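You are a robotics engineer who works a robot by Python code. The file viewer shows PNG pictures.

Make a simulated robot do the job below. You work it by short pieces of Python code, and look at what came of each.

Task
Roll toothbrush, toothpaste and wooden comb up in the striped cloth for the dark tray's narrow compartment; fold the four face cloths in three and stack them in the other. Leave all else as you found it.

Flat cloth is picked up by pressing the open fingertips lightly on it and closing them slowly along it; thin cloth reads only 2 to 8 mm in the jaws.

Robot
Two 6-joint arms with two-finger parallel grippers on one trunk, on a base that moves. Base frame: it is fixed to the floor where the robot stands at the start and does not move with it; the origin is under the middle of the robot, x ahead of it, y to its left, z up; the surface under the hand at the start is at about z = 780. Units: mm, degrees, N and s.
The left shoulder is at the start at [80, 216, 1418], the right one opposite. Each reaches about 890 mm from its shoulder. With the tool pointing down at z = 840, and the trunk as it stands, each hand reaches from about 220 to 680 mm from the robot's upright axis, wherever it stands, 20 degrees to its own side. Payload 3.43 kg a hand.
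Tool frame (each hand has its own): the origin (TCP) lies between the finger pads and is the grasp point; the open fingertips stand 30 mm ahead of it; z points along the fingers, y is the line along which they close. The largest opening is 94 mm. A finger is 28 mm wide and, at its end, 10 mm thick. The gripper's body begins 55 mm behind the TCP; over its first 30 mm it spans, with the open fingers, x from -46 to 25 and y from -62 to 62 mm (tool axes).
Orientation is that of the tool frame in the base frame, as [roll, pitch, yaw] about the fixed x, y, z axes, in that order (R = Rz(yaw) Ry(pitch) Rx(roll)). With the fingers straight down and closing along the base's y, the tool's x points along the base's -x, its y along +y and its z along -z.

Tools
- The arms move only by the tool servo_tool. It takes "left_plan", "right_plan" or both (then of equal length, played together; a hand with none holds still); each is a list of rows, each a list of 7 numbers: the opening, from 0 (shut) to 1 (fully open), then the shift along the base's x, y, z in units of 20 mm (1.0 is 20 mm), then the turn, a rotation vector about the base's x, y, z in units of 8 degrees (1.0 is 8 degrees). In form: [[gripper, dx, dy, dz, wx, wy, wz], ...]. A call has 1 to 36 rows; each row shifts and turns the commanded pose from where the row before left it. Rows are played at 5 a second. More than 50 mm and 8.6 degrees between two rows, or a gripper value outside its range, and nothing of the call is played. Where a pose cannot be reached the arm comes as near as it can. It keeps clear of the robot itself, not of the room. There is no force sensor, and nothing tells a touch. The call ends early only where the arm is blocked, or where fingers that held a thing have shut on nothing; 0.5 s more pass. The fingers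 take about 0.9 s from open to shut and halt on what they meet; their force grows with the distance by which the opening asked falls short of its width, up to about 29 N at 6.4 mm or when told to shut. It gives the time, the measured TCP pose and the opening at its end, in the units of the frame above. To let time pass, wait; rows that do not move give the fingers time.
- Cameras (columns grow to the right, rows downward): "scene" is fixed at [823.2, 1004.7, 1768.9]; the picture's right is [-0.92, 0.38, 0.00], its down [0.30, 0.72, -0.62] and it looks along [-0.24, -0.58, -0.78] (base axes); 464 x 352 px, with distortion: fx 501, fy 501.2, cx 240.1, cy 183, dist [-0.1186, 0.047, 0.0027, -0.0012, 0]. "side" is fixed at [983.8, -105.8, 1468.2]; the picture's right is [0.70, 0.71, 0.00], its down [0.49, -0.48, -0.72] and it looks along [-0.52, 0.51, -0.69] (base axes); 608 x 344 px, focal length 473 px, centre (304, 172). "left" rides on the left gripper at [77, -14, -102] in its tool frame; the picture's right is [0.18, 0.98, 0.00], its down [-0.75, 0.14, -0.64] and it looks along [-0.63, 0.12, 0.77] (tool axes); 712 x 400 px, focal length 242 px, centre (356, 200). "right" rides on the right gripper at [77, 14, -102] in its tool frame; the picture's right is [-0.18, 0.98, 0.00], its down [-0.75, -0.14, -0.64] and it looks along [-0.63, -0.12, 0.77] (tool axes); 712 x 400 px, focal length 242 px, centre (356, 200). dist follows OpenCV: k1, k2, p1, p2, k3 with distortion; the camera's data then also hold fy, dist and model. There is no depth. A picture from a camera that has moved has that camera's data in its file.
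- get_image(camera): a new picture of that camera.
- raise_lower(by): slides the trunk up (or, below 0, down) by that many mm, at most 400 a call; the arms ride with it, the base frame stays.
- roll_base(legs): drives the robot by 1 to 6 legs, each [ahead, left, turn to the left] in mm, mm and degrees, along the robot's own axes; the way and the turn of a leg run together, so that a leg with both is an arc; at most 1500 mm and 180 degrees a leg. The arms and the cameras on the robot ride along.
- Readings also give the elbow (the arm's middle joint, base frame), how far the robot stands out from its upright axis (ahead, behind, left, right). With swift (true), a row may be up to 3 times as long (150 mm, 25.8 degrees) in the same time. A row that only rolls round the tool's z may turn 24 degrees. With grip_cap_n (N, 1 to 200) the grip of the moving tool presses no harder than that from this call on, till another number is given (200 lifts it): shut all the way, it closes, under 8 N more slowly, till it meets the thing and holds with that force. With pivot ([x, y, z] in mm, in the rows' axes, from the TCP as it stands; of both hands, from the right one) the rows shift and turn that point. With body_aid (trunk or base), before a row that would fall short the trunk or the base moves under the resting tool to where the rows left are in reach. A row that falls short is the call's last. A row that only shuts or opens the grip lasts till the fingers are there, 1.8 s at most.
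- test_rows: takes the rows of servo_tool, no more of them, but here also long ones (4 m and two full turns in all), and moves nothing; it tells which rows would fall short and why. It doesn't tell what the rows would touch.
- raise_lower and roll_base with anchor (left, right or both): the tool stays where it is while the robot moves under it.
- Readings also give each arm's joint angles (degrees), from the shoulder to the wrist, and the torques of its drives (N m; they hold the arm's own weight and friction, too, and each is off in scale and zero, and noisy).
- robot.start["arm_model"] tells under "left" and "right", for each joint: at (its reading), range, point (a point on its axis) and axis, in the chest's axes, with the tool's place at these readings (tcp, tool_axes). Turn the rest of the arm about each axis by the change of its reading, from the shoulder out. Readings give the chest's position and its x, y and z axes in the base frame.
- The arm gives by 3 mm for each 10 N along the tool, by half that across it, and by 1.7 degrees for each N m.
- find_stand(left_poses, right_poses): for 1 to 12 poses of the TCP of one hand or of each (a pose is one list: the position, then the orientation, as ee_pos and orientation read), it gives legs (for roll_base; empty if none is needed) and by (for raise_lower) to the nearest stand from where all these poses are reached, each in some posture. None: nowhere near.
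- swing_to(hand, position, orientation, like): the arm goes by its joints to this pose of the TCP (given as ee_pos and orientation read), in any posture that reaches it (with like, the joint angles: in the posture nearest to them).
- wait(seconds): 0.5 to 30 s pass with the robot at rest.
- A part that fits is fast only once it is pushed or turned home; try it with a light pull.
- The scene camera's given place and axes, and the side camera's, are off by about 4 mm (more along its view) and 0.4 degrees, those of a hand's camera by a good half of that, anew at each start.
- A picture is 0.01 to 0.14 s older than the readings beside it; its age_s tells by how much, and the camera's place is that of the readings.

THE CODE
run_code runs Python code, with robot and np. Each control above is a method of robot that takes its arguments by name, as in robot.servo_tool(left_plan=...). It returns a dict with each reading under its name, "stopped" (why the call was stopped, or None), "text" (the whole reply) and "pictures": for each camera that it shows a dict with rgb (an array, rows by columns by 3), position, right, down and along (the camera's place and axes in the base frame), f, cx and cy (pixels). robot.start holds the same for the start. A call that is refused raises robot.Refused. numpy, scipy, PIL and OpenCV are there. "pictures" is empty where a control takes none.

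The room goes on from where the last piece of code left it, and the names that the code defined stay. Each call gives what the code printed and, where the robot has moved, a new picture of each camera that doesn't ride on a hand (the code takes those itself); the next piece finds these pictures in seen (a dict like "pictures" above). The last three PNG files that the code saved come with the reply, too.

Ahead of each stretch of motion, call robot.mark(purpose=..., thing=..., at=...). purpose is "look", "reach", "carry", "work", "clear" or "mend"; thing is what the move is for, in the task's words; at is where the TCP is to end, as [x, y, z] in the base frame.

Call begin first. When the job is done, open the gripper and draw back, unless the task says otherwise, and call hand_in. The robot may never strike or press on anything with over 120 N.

Request:
begin()

```text
The code runs in /workdir/runs/start0.
t: 0.0
left_ee_pos: [389.6, 450.0, 960.6]
left_orientation: [179.9, 0.2, 179.9]
left_opening: 94.0
left_joint angles: [37.1, 7.6, 0.0, 107.7, 0.0, -115.1, -37.2]
left_joint torques: [-0.91, 10.77, -0.62, 7.53, -0.01, -0.18, 0.11]
left_elbow: [147.0, 267.0, 1064.0]
right_ee_pos: [458.6, 43.0, 960.0]
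right_orientation: [-180.0, 0.0, 180.0]
right_opening: 94.0
right_joint angles: [-34.4, 18.3, 0.0, 92.9, 0.0, -111.1, 34.4]
right_joint torques: [0.31, 11.82, 0.76, 8.35, -0.04, 0.01, 0.02]
right_elbow: [203.0, -132.0, 1085.0]
trunk travel left (down, up): [-749.0, 91.0]
robot x, y, heading: [-0.8, -0.8, 0.2]
stands out: [510.0, 330.0, 510.0, 310.0]
chest position: [0.3, 0.1, 1417.7]
chest axes: [[1.0, 0.0, -0.0002], [0.0, 1.0, -0.0001], [0.0002, 0.0001, 1.0]]
at 0 s; pictures: scene, side
```

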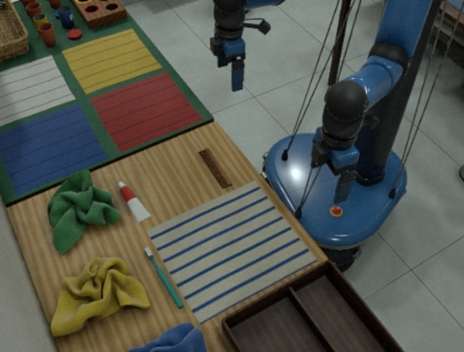

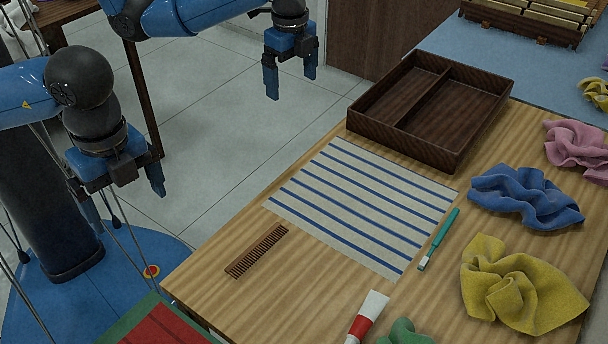

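```python
from PIL import Image
import cv2, json
print(robot.start.keys())
def save(p,name,s=2):
    im=Image.fromarray(p['rgb']); im=im.resize((im.width*s,im.height*s),Image.LANCZOS); im.save(name)
P={}
for c in ['scene','side','left','right']:
    r=robot.get_image(camera=c)
    P[c]=r['pictures'][c]
    print(c,{k:v for k,v in P[c].items() if k!='rgb'})
save(P['side'],'side.png',3);save(P['left'],'left.png',2);save(P['right'],'right.png',2)
print(robot.start['arm_model'])
```

```text
dict_keys(['stopped', 'text', 't', 'left_ee_pos', 'left_orientation', 'left_opening', 'left_joint angles', 'left_joint torques', 'left_elbow', 'right_ee_pos', 'right_orientation', 'right_opening', 'right_joint angles', 'right_joint torques', 'right_elbow', 'trunk travel left (down, up)', 'robot x, y, heading', 'stands out', 'chest position', 'chest axes', 'pictures', 'arm_model'])
scene {'position': array([ 823.2, 1004.7, 1768.9]), 'right': array([-0.9248,  0.3805,  0.    ]), 'down': array([ 0.297 ,  0.7219, -0.625 ]), 'along': array([-0.2378, -0.578 , -0.7806]), 'f': 501.0, 'cx': 240.1, 'cy': 183.0, 'fy': 501.2, 'dist': array([-0.1186,  0.047 ,  0.0027, -0.0012,  0.    ]), 'model': 'radial', 'age_s': 0.084}
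side {'position': array([ 983.8, -105.8, 1468.2]), 'right': array([0.7003, 0.7139, 0.    ]), 'down': array([ 0.493 , -0.4836, -0.7233]), 'along': array([-0.5163,  0.5065, -0.6906]), 'f': 472.6, 'cx': 304.0, 'cy': 172.0, 'age_s': 0.104}
left {'position': array([ 312.2,  434.7, 1062.6]), 'right': array([-1.824e-01,  9.832e-01,  4.000e-04]), 'down': array([0.7519, 0.1392, 0.6445]), 'along': array([ 0.6336,  0.1178, -0.7647]), 'f': 242.4, 'cx': 356.0, 'cy': 200.0, 'age_s': 0.03}
right {'position': array([ 382.7,   57. , 1062.8]), 'right': array([ 1.851e-01,  9.827e-01, -7.000e-04]), 'down': array([ 0.7531, -0.1414,  0.6425]), 'along': array([ 0.6313, -0.1195, -0.7662]), 'f': 242.4, 'cx': 356.0, 'cy': 200.0, 'age_s': 0.054}
{'left': {'at': [37.14, 7.57, 0.0, 107.75, 0.03, -115.12, -37.19], 'range': [[-107.0, 107.0], [-66.0, 124.0], [0.0, 0.0], [2.0, 147.0], [-164.0, 164.0], [-115.0, 115.0], [-172.0, 172.0]], 'point': [[79.7, 215.5, 102.1], [79.7, 215.5, 0.2], [91.2, 224.2, -107.5], [147.1, 266.5, -354.1], [233.0, 331.5, -344.1], [388.5, 449.4, -251.7], [388.8, 449.5, -321.7]], 'axis': [[-0.0002, -0.0001, 1.0], [0.6038, -0.7971, 0.0], [0.0, 0.0, 0.0], [0.6038, -0.7971, 0.0], [-0.7205, -0.5458, -0.4279], [0.6036, -0.7973, 0.0005], [-0.0033, -0.0019, 1.0]], 'slides': [False, False, False, False, False, False, False], 'tcp': [389.2, 449.8, -456.7], 'tool_axes': [[-1.0, 0.0011, -0.0033], [0.0011, 1.0, 0.0019], [0.0033, 0.0019, -1.0]]}, 'right': {'at': [-34.35, 18.27, 0.0, 92.85, -0.02, -111.11, 34.38], 'range': [[-107.0, 107.0], [-66.0, 124.0], [0.0, 0.0], [2.0, 147.0], [-164.0, 164.0], [-115.0, 115.0], [-172.0, 172.0]], 'point': [[79.7, -215.8, 102.1], [79.7, -215.8, 0.2], [107.9, -196.5, -103.0], [202.6, -131.8, -332.3], [291.9, -70.8, -330.2], [458.1, 42.9, -252.4], [458.2, 42.9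, -322.4]], 'axis': [[0.0002, 0.0001, -1.0], [0.5643, -0.8256, 0.0], [0.0, 0.0, 0.0], [0.5643, -0.8256, 0.0], [0.77, 0.5264, 0.3605], [0.5642, -0.8256, 0.0004], [0.0006, -0.0001, -1.0]], 'slides': [False, False, False, False, False, False, False], 'tcp': [458.3, 42.9, -457.4], 'tool_axes': [[-1.0, 0.0007, -0.0006], [0.0007, 1.0, -0.0001], [0.0006, -0.0001, -1.0]]}}
at 0 s; pictures: side.png, left.png, right.png
```

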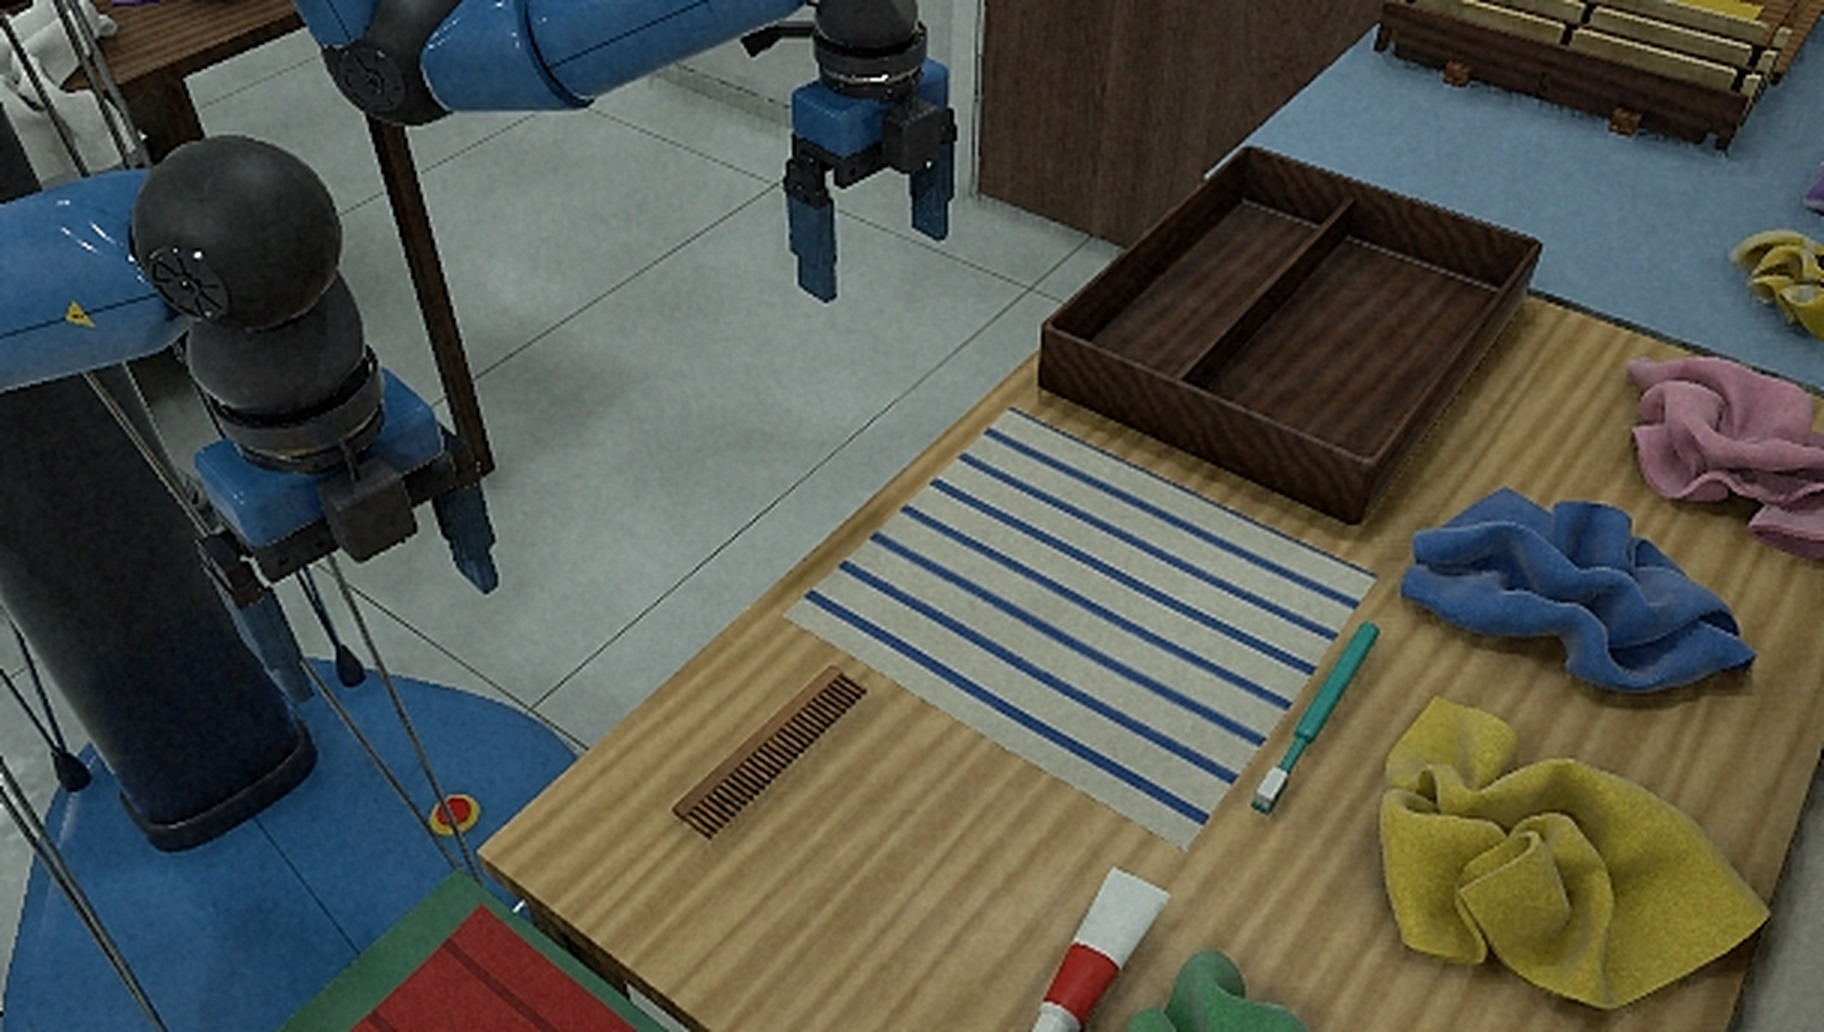

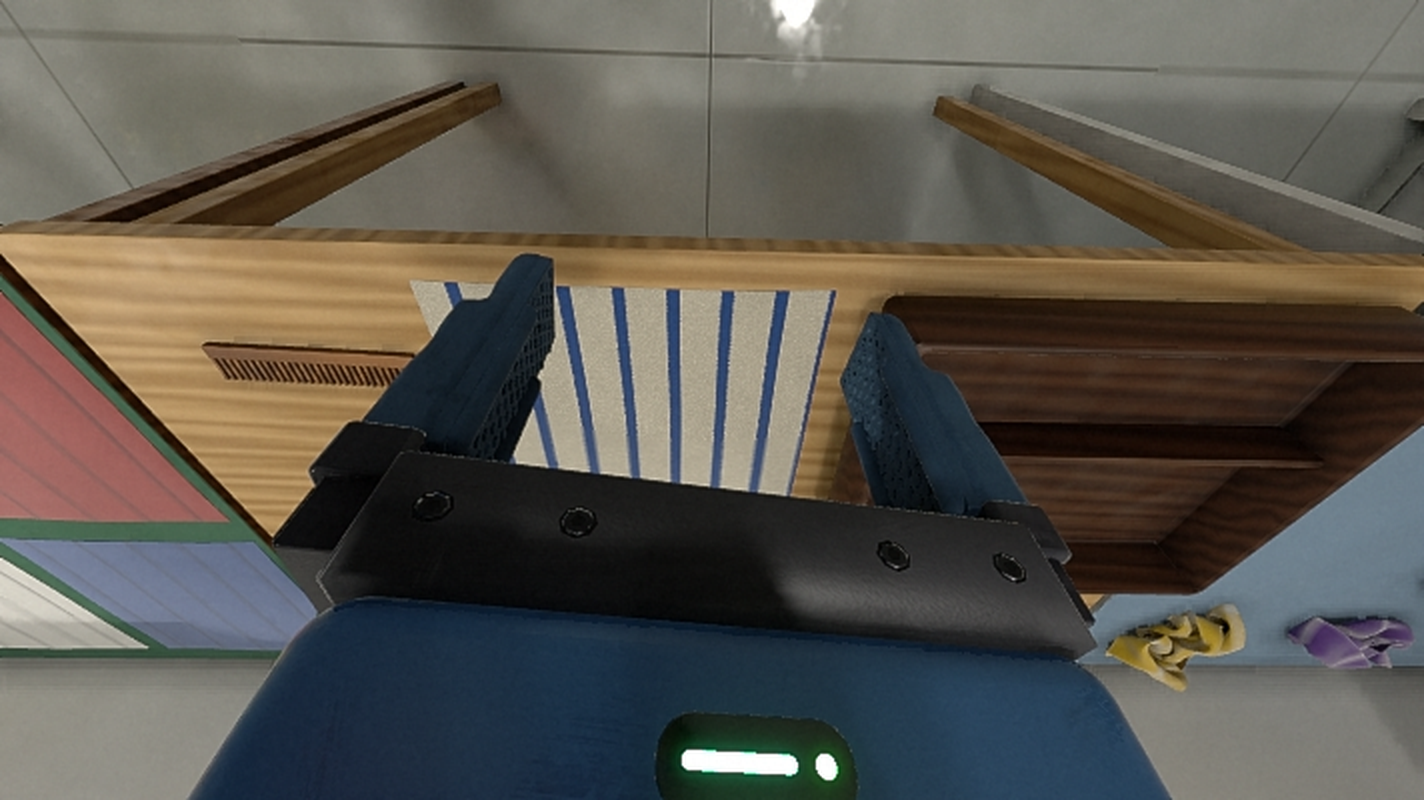

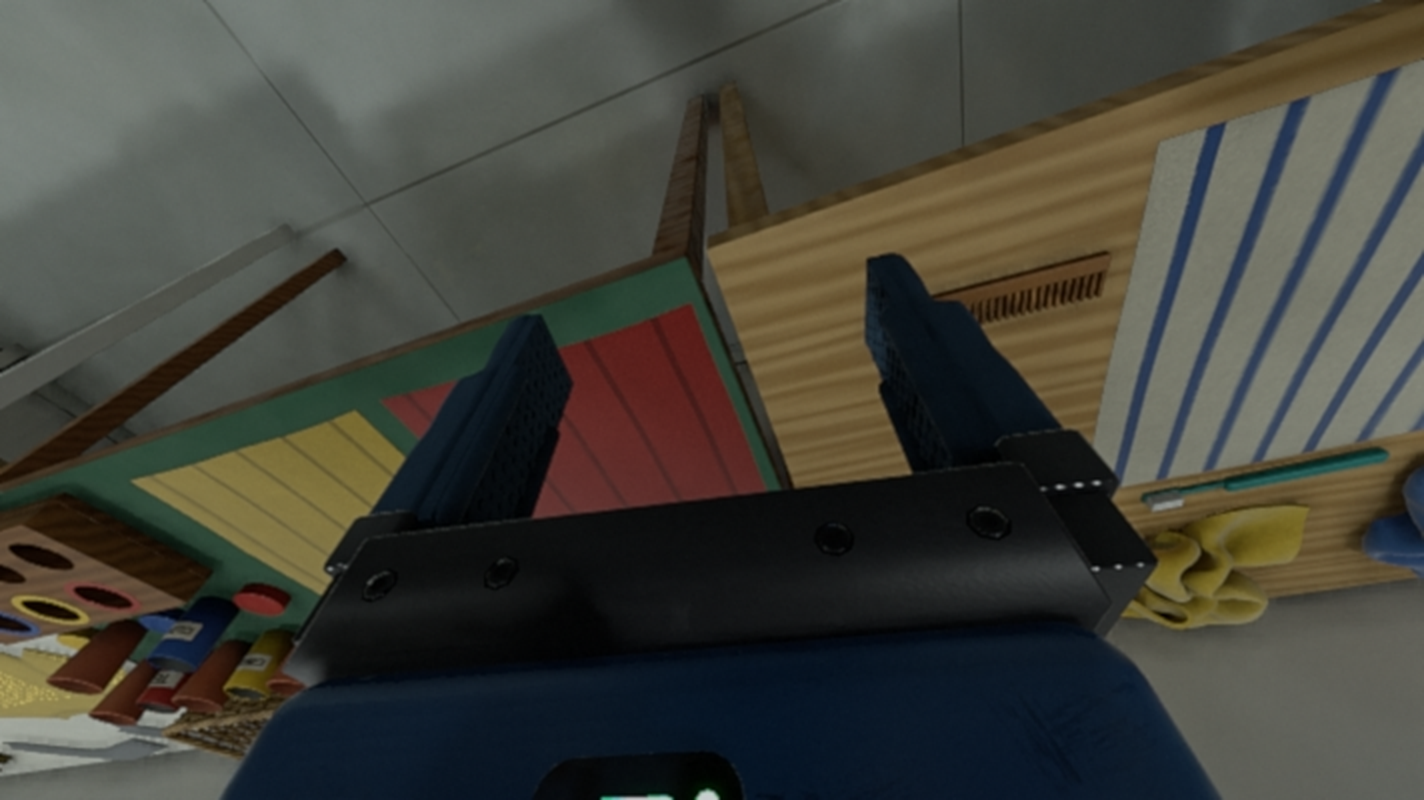

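```python
def proj(p,X):
    X=np.asarray(X,float); d=X-p['position']
    x=d@p['right'];y=d@p['down'];z=d@p['along']
    x=x/z;y=y/z
    if 'dist' in p:
        k1,k2,p1,p2,k3=p['dist']; r2=x*x+y*y; rad=1+k1*r2+k2*r2**2+k3*r2**3
        x,y=x*rad+2*p1*x*y+p2*(r2+2*x*x), y*rad+p1*(r2+2*y*y)+2*p2*x*y
    u=p['cx']+p['f']*x; v=p['cy']+p.get('fy',p['f'])*y
    u=np.where(z>1,u,-1e4)
    return np.stack([u,v],-1)
def ray(p,u,v):
    x=(u-p['cx'])/p['f'];y=(v-p['cy'])/p.get('fy',p['f'])
    if 'dist' in p:
        k1,k2,p1,p2,k3=p['dist']; x0,y0=x,y
        for i in range(20):
            r2=x*x+y*y; rad=1+k1*r2+k2*r2**2+k3*r2**3
            x=(x0-2*p1*x*y-p2*(r2+2*x*x))/rad; y=(y0-p1*(r2+2*y*y)-2*p2*x*y)/rad
    d=p['along']+x*p['right']+y*p['down']; return d/np.linalg.norm(d)
def hit(p,u,v,z=780):
    d=ray(p,u,v); t=(z-p['position'][2])/d[2]; return p['position']+t*d
def tri(obs):
    A=np.zeros((3,3));b=np.zeros(3)
    for p,u,v in obs:
        d=ray(p,u,v);M=np.eye(3)-np.outer(d,d);A+=M;b+=M@p['position']
    X=np.linalg.solve(A,b)
    res=[np.linalg.norm(np.cross(X-p['position'],ray(p,u,v))) for p,u,v in obs]
    return X,np.round(res,1)
def ortho(p,xr=(300,1000),yr=(0,1000),z=780,s=1.4,name=None,grid=50):
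    # picture up = +x, picture left = +y
    H=int((xr[1]-xr[0])*s);W=int((yr[1]-yr[0])*s)
    xs=xr[1]-(np.arange(H)+.5)/s; ys=yr[1]-(np.arange(W)+.5)/s
    X=np.stack([*np.meshgrid(xs,ys,indexing='ij'),np.full((H,W),z)],-1)
    uv=proj(p,X).astype(np.float32)
    im=cv2.remap(p['rgb'],uv[...,0]-0.5,uv[...,1]-0.5,cv2.INTER_CUBIC)
    if grid:
        ov=im.copy()
        for x in range(int(np.ceil(xr[0]/grid))*grid,int(xr[1])+1,grid):
            r=int((xr[1]-x)*s); cv2.line(ov,(0,r),(W,r),(255,255,255),1)
        for y in range(int(np.ceil(yr[0]/grid))*grid,int(yr[1])+1,grid):
            c=int((yr[1]-y)*s); cv2.line(ov,(c,0),(c,H),(255,255,255),1)
        im=cv2.addWeighted(im,.7,ov,.3,0)
        for x in range(int(np.ceil(xr[0]/grid))*grid,int(xr[1])+1,grid):
            r=int((xr[1]-x)*s); cv2.putText(im,str(x),(2,r+4),0,.45,(255,255,0),1)
        for y in range(int(np.ceil(yr[0]/grid))*grid,int(yr[1])+1,grid):
            c=int((yr[1]-y)*s); cv2.putText(im,str(y),(c-14,12),0,.45,(255,255,0),1)
    if name: Image.fromarray(im).save(name)
    return im
ortho(P['side'],name='o_side.png',xr=(300,1100),yr=(-100,1050));ortho(P['scene'],name='o_scene.png',xr=(300,1100),yr=(-100,1050));save(P['scene'],'scene.png',3)
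```

```text
at 0 s; pictures: o_side.png, o_scene.png, scene.png
```

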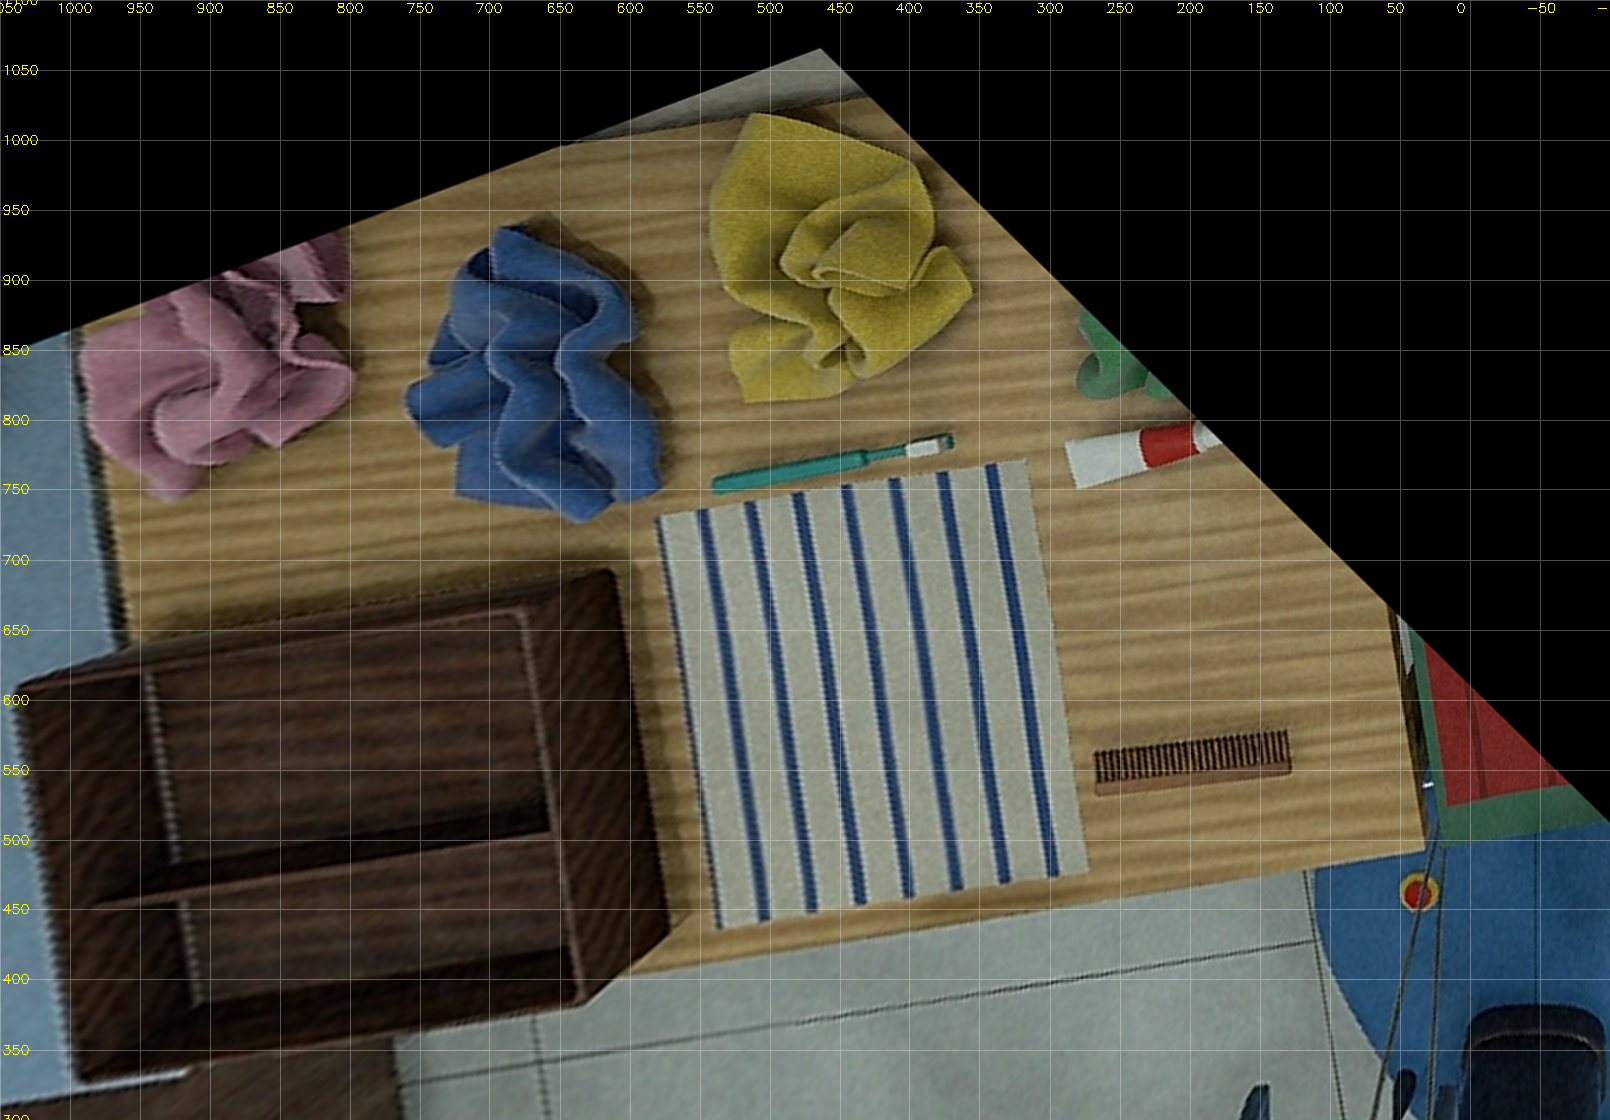

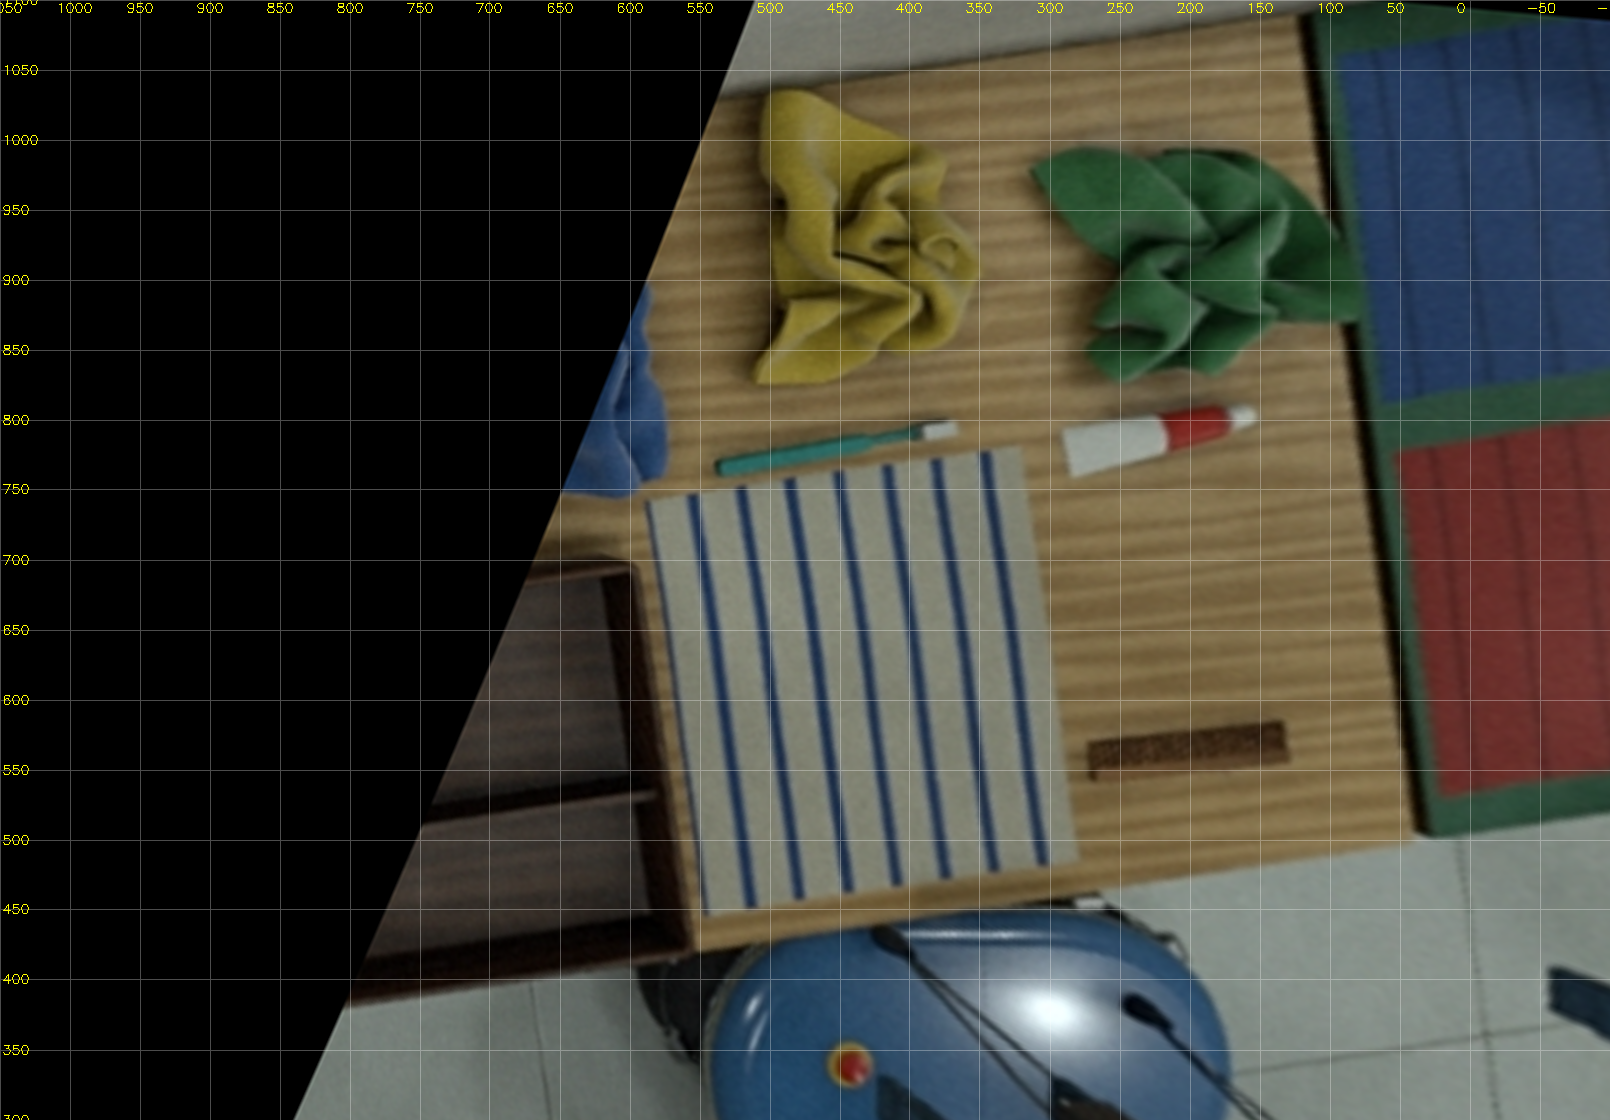

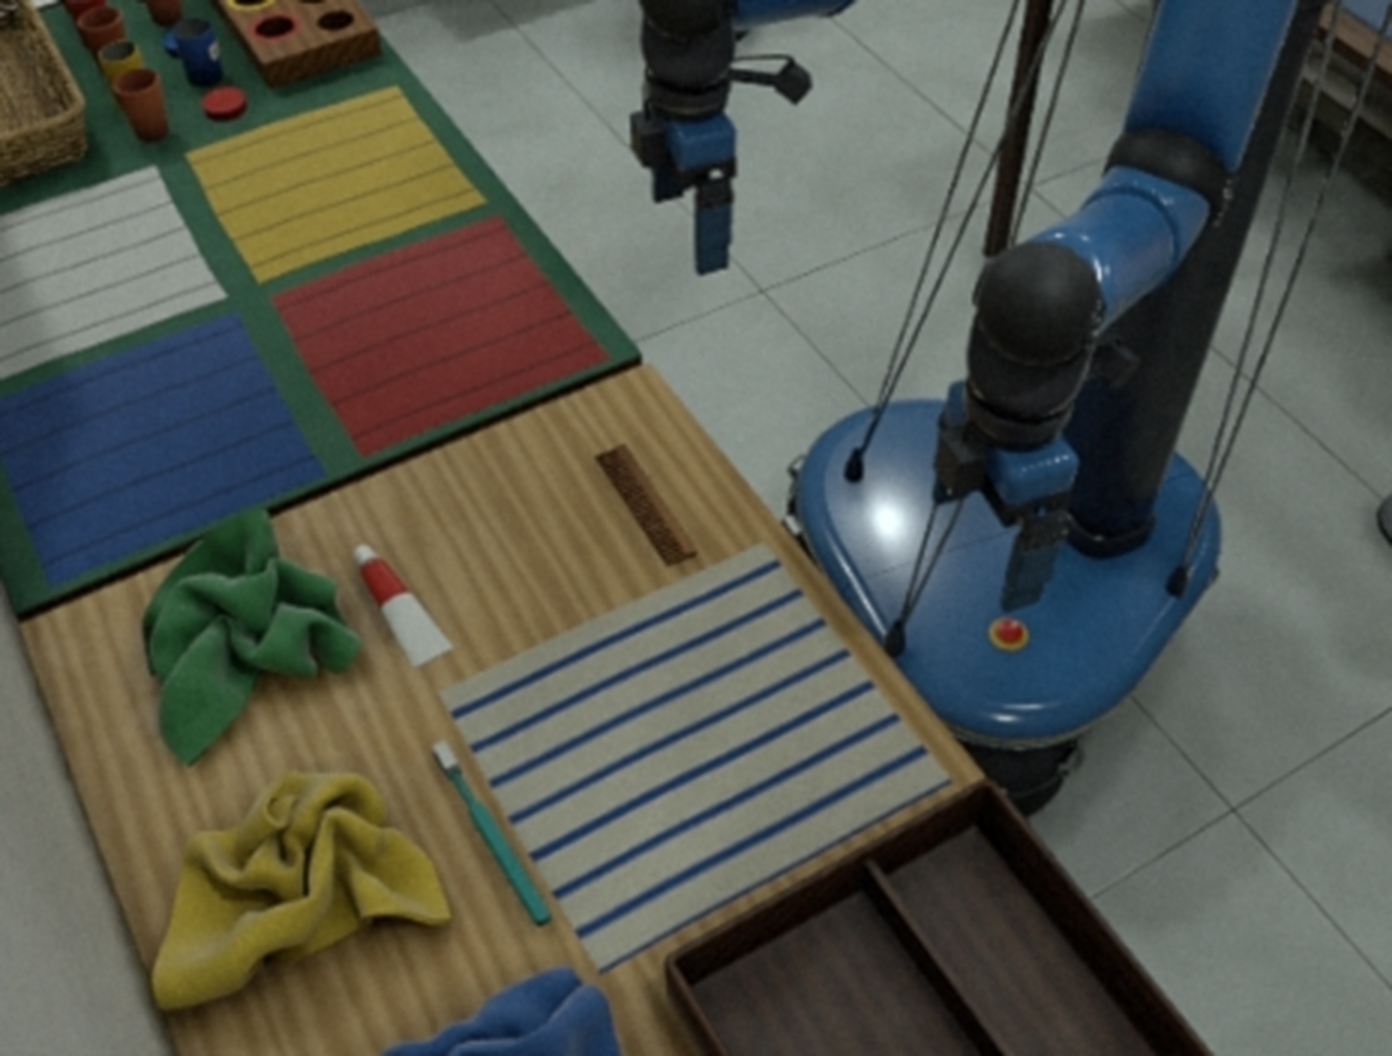

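```python
def avg_img(c,n=6):
    ims=[]
    for i in range(n):
        p=robot.get_image(camera=c)['pictures'][c]; ims.append(p['rgb'].astype(np.float32))
    p=dict(p); p['rgb']=np.clip(np.mean(ims,0),0,255).astype(np.uint8); return p
def crop(p,box,name=None,s=None,gam=1.0,step=20,marks=None):
    u0,v0,u1,v1=box
    if s is None: s=max(1,int(min(1500/(u1-u0),1100/(v1-v0))))
    im=p['rgb'][v0:v1,u0:u1]
    im=(255*(im/255.)**gam).astype(np.uint8)
    im=np.array(Image.fromarray(im).resize(((u1-u0)*s,(v1-v0)*s),Image.BICUBIC))
    for u in range((u0+step-1)//step*step,u1,step):
        cv2.line(im,((u-u0)*s,0),((u-u0)*s,8),(255,255,0),1); cv2.putText(im,str(u),((u-u0)*s-12,20),0,.4,(255,255,0),1)
    for v in range((v0+step-1)//step*step,v1,step):
        cv2.line(im,(0,(v-v0)*s),(8,(v-v0)*s),(255,255,0),1); cv2.putText(im,str(v),(10,(v-v0)*s+4),0,.4,(255,255,0),1)
    if marks is not None:
        for X in marks:
            u,v=proj(p,X); cv2.circle(im,(int((u-u0)*s),int((v-v0)*s)),3,(255,0,255),-1)
    if name: Image.fromarray(im).save(name)
    return im
for c in P: P[c]=avg_img(c)
P0=dict(P)
print(robot.get_image(camera='side')['text'])
crop(P['side'],(330,30,540,200),'a.png',s=6,gam=.6)
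crop(P['left'],(400,100,712,320),'b.png',s=5,gam=.7)
crop(P['scene'],(100,130,420,352),'c.png',s=5,gam=.7)
```

```text
taken
at 0 s; pictures: a.png, b.png, c.png
```

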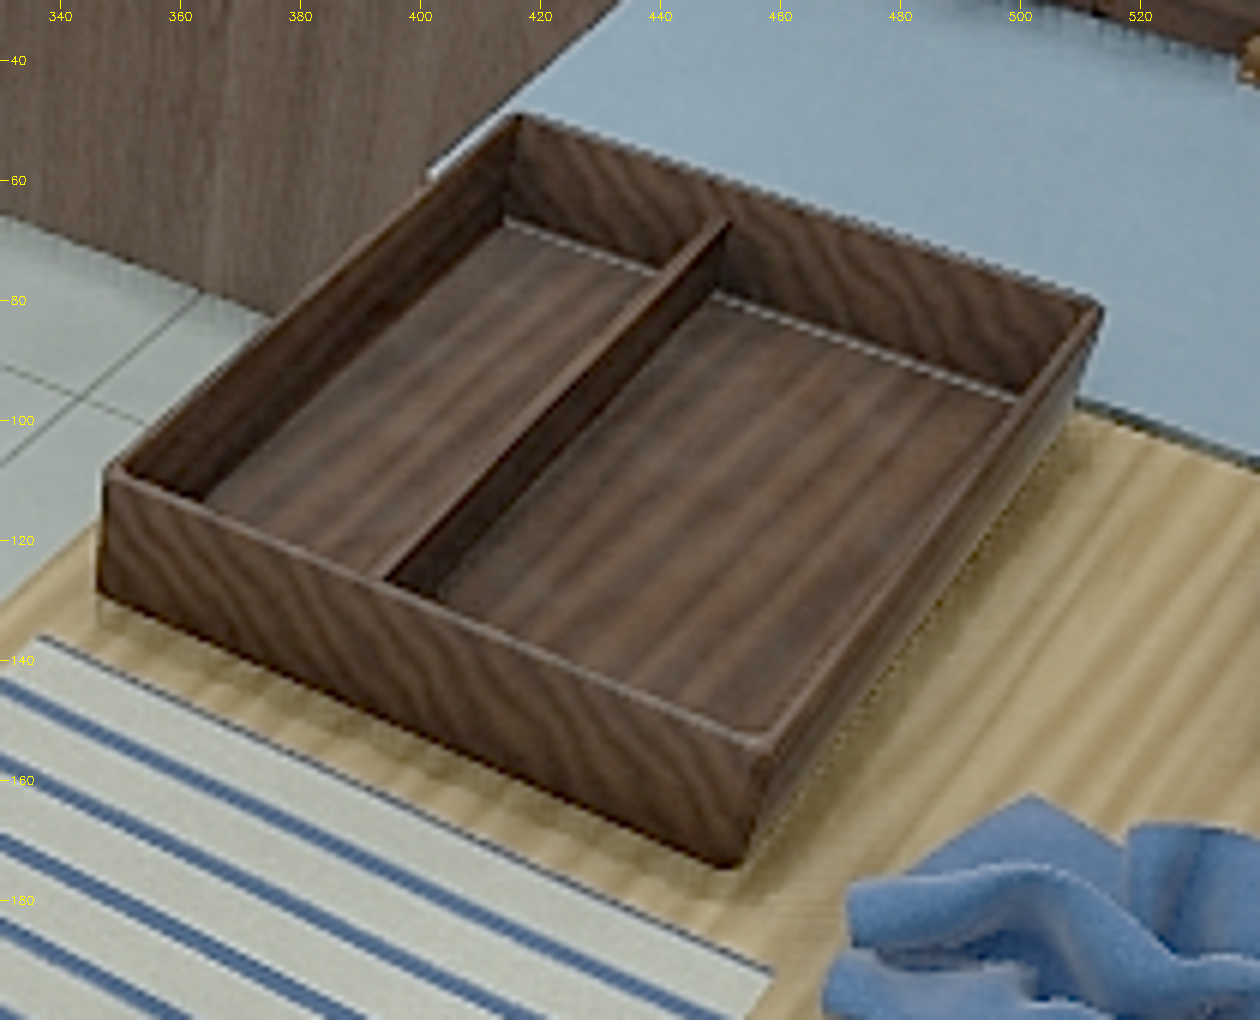

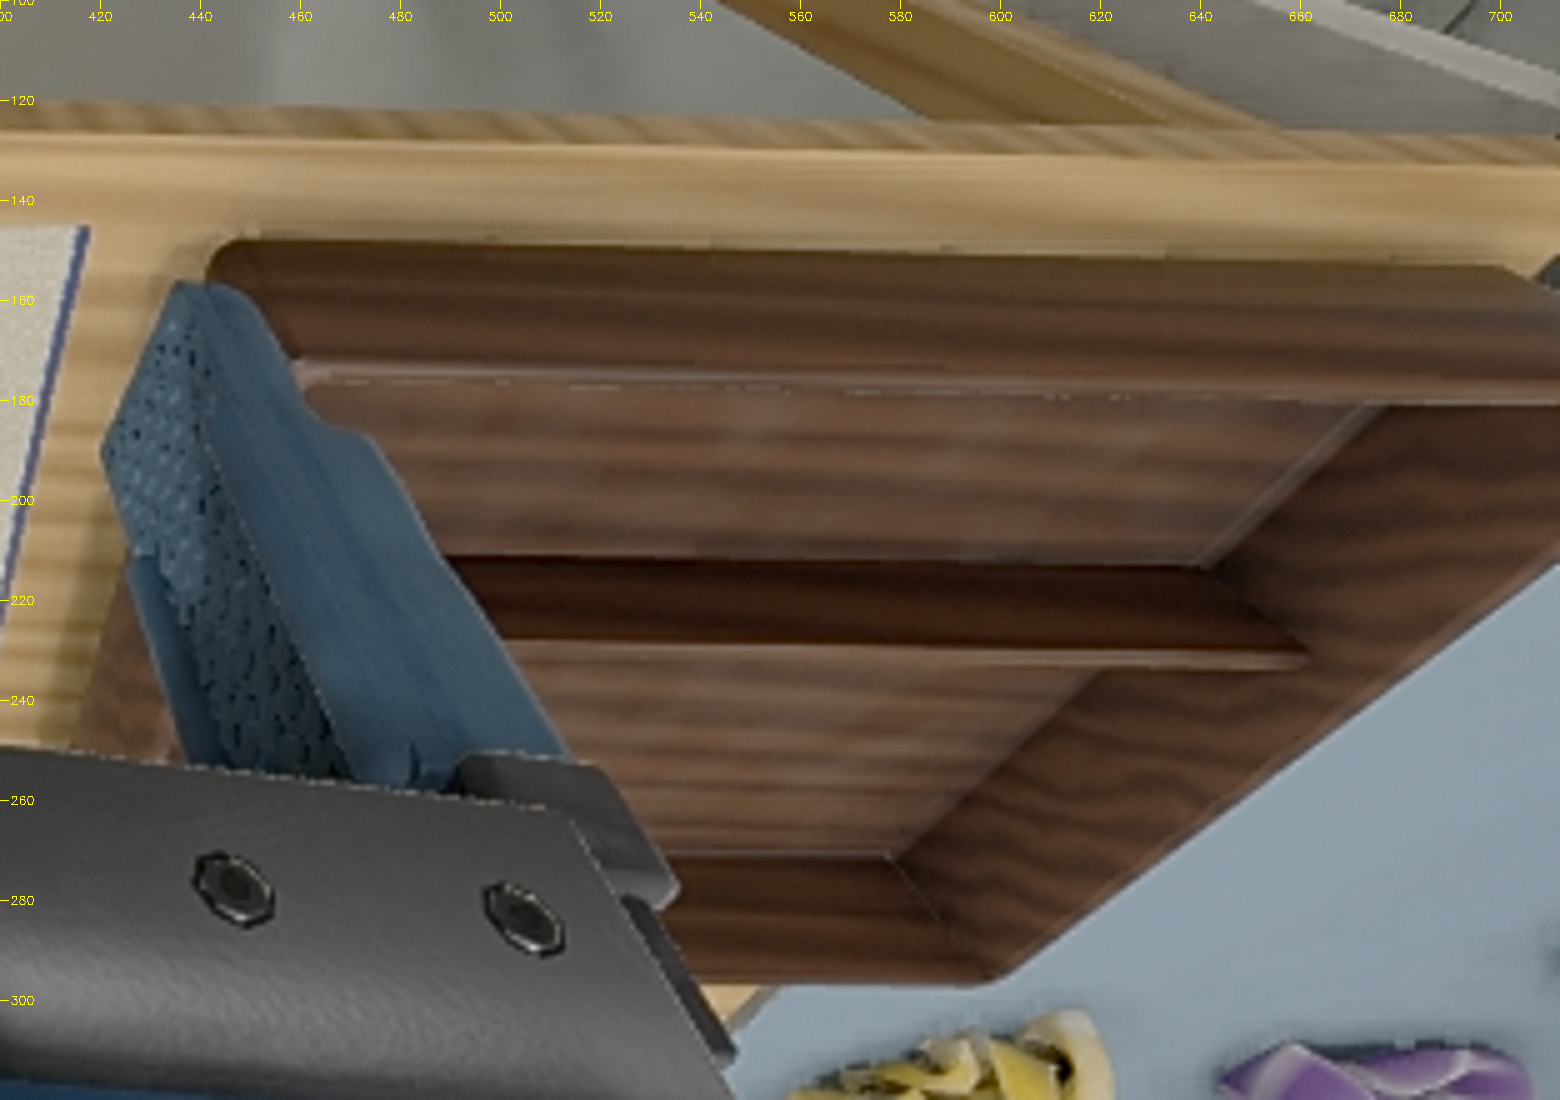

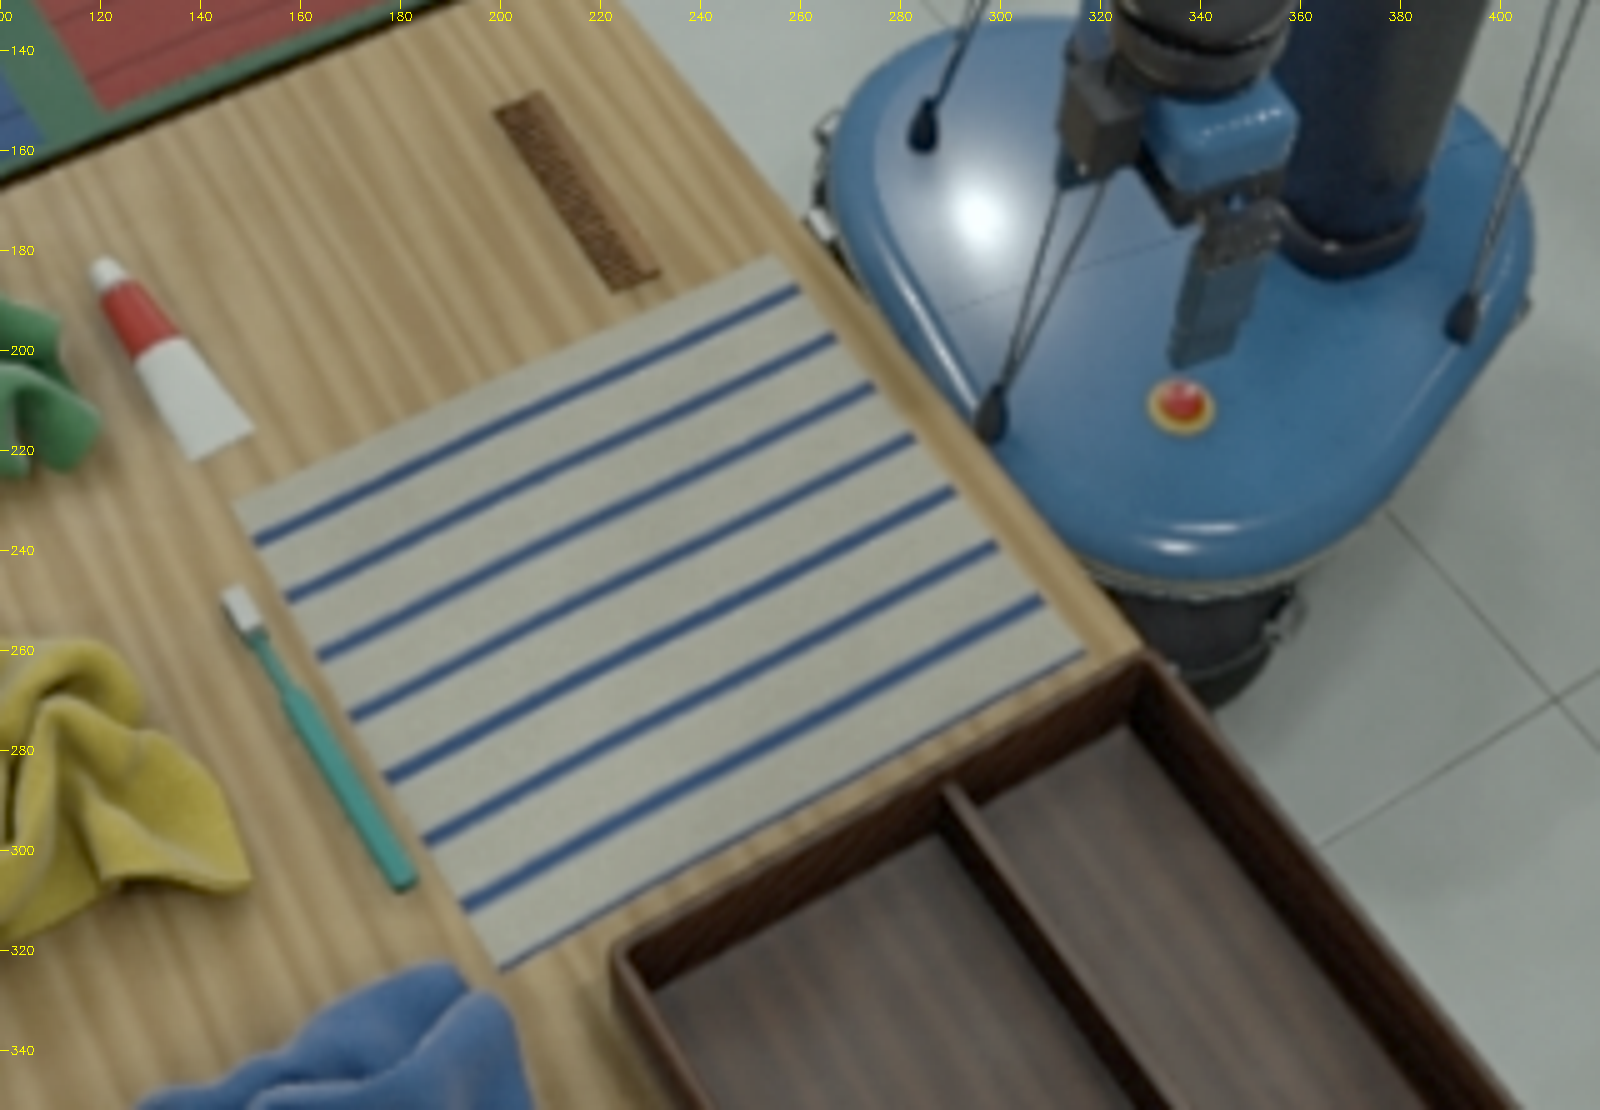

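```python
crop(P['side'],(150,125,480,344),'a.png',s=5,gam=.8)
crop(P['left'],(0,100,300,300),'b.png',s=5,gam=.8)
crop(P['right'],(330,0,712,280),'c.png',s=4,gam=.6)
```

```text
at 0 s; pictures: a.png, b.png, c.png
```

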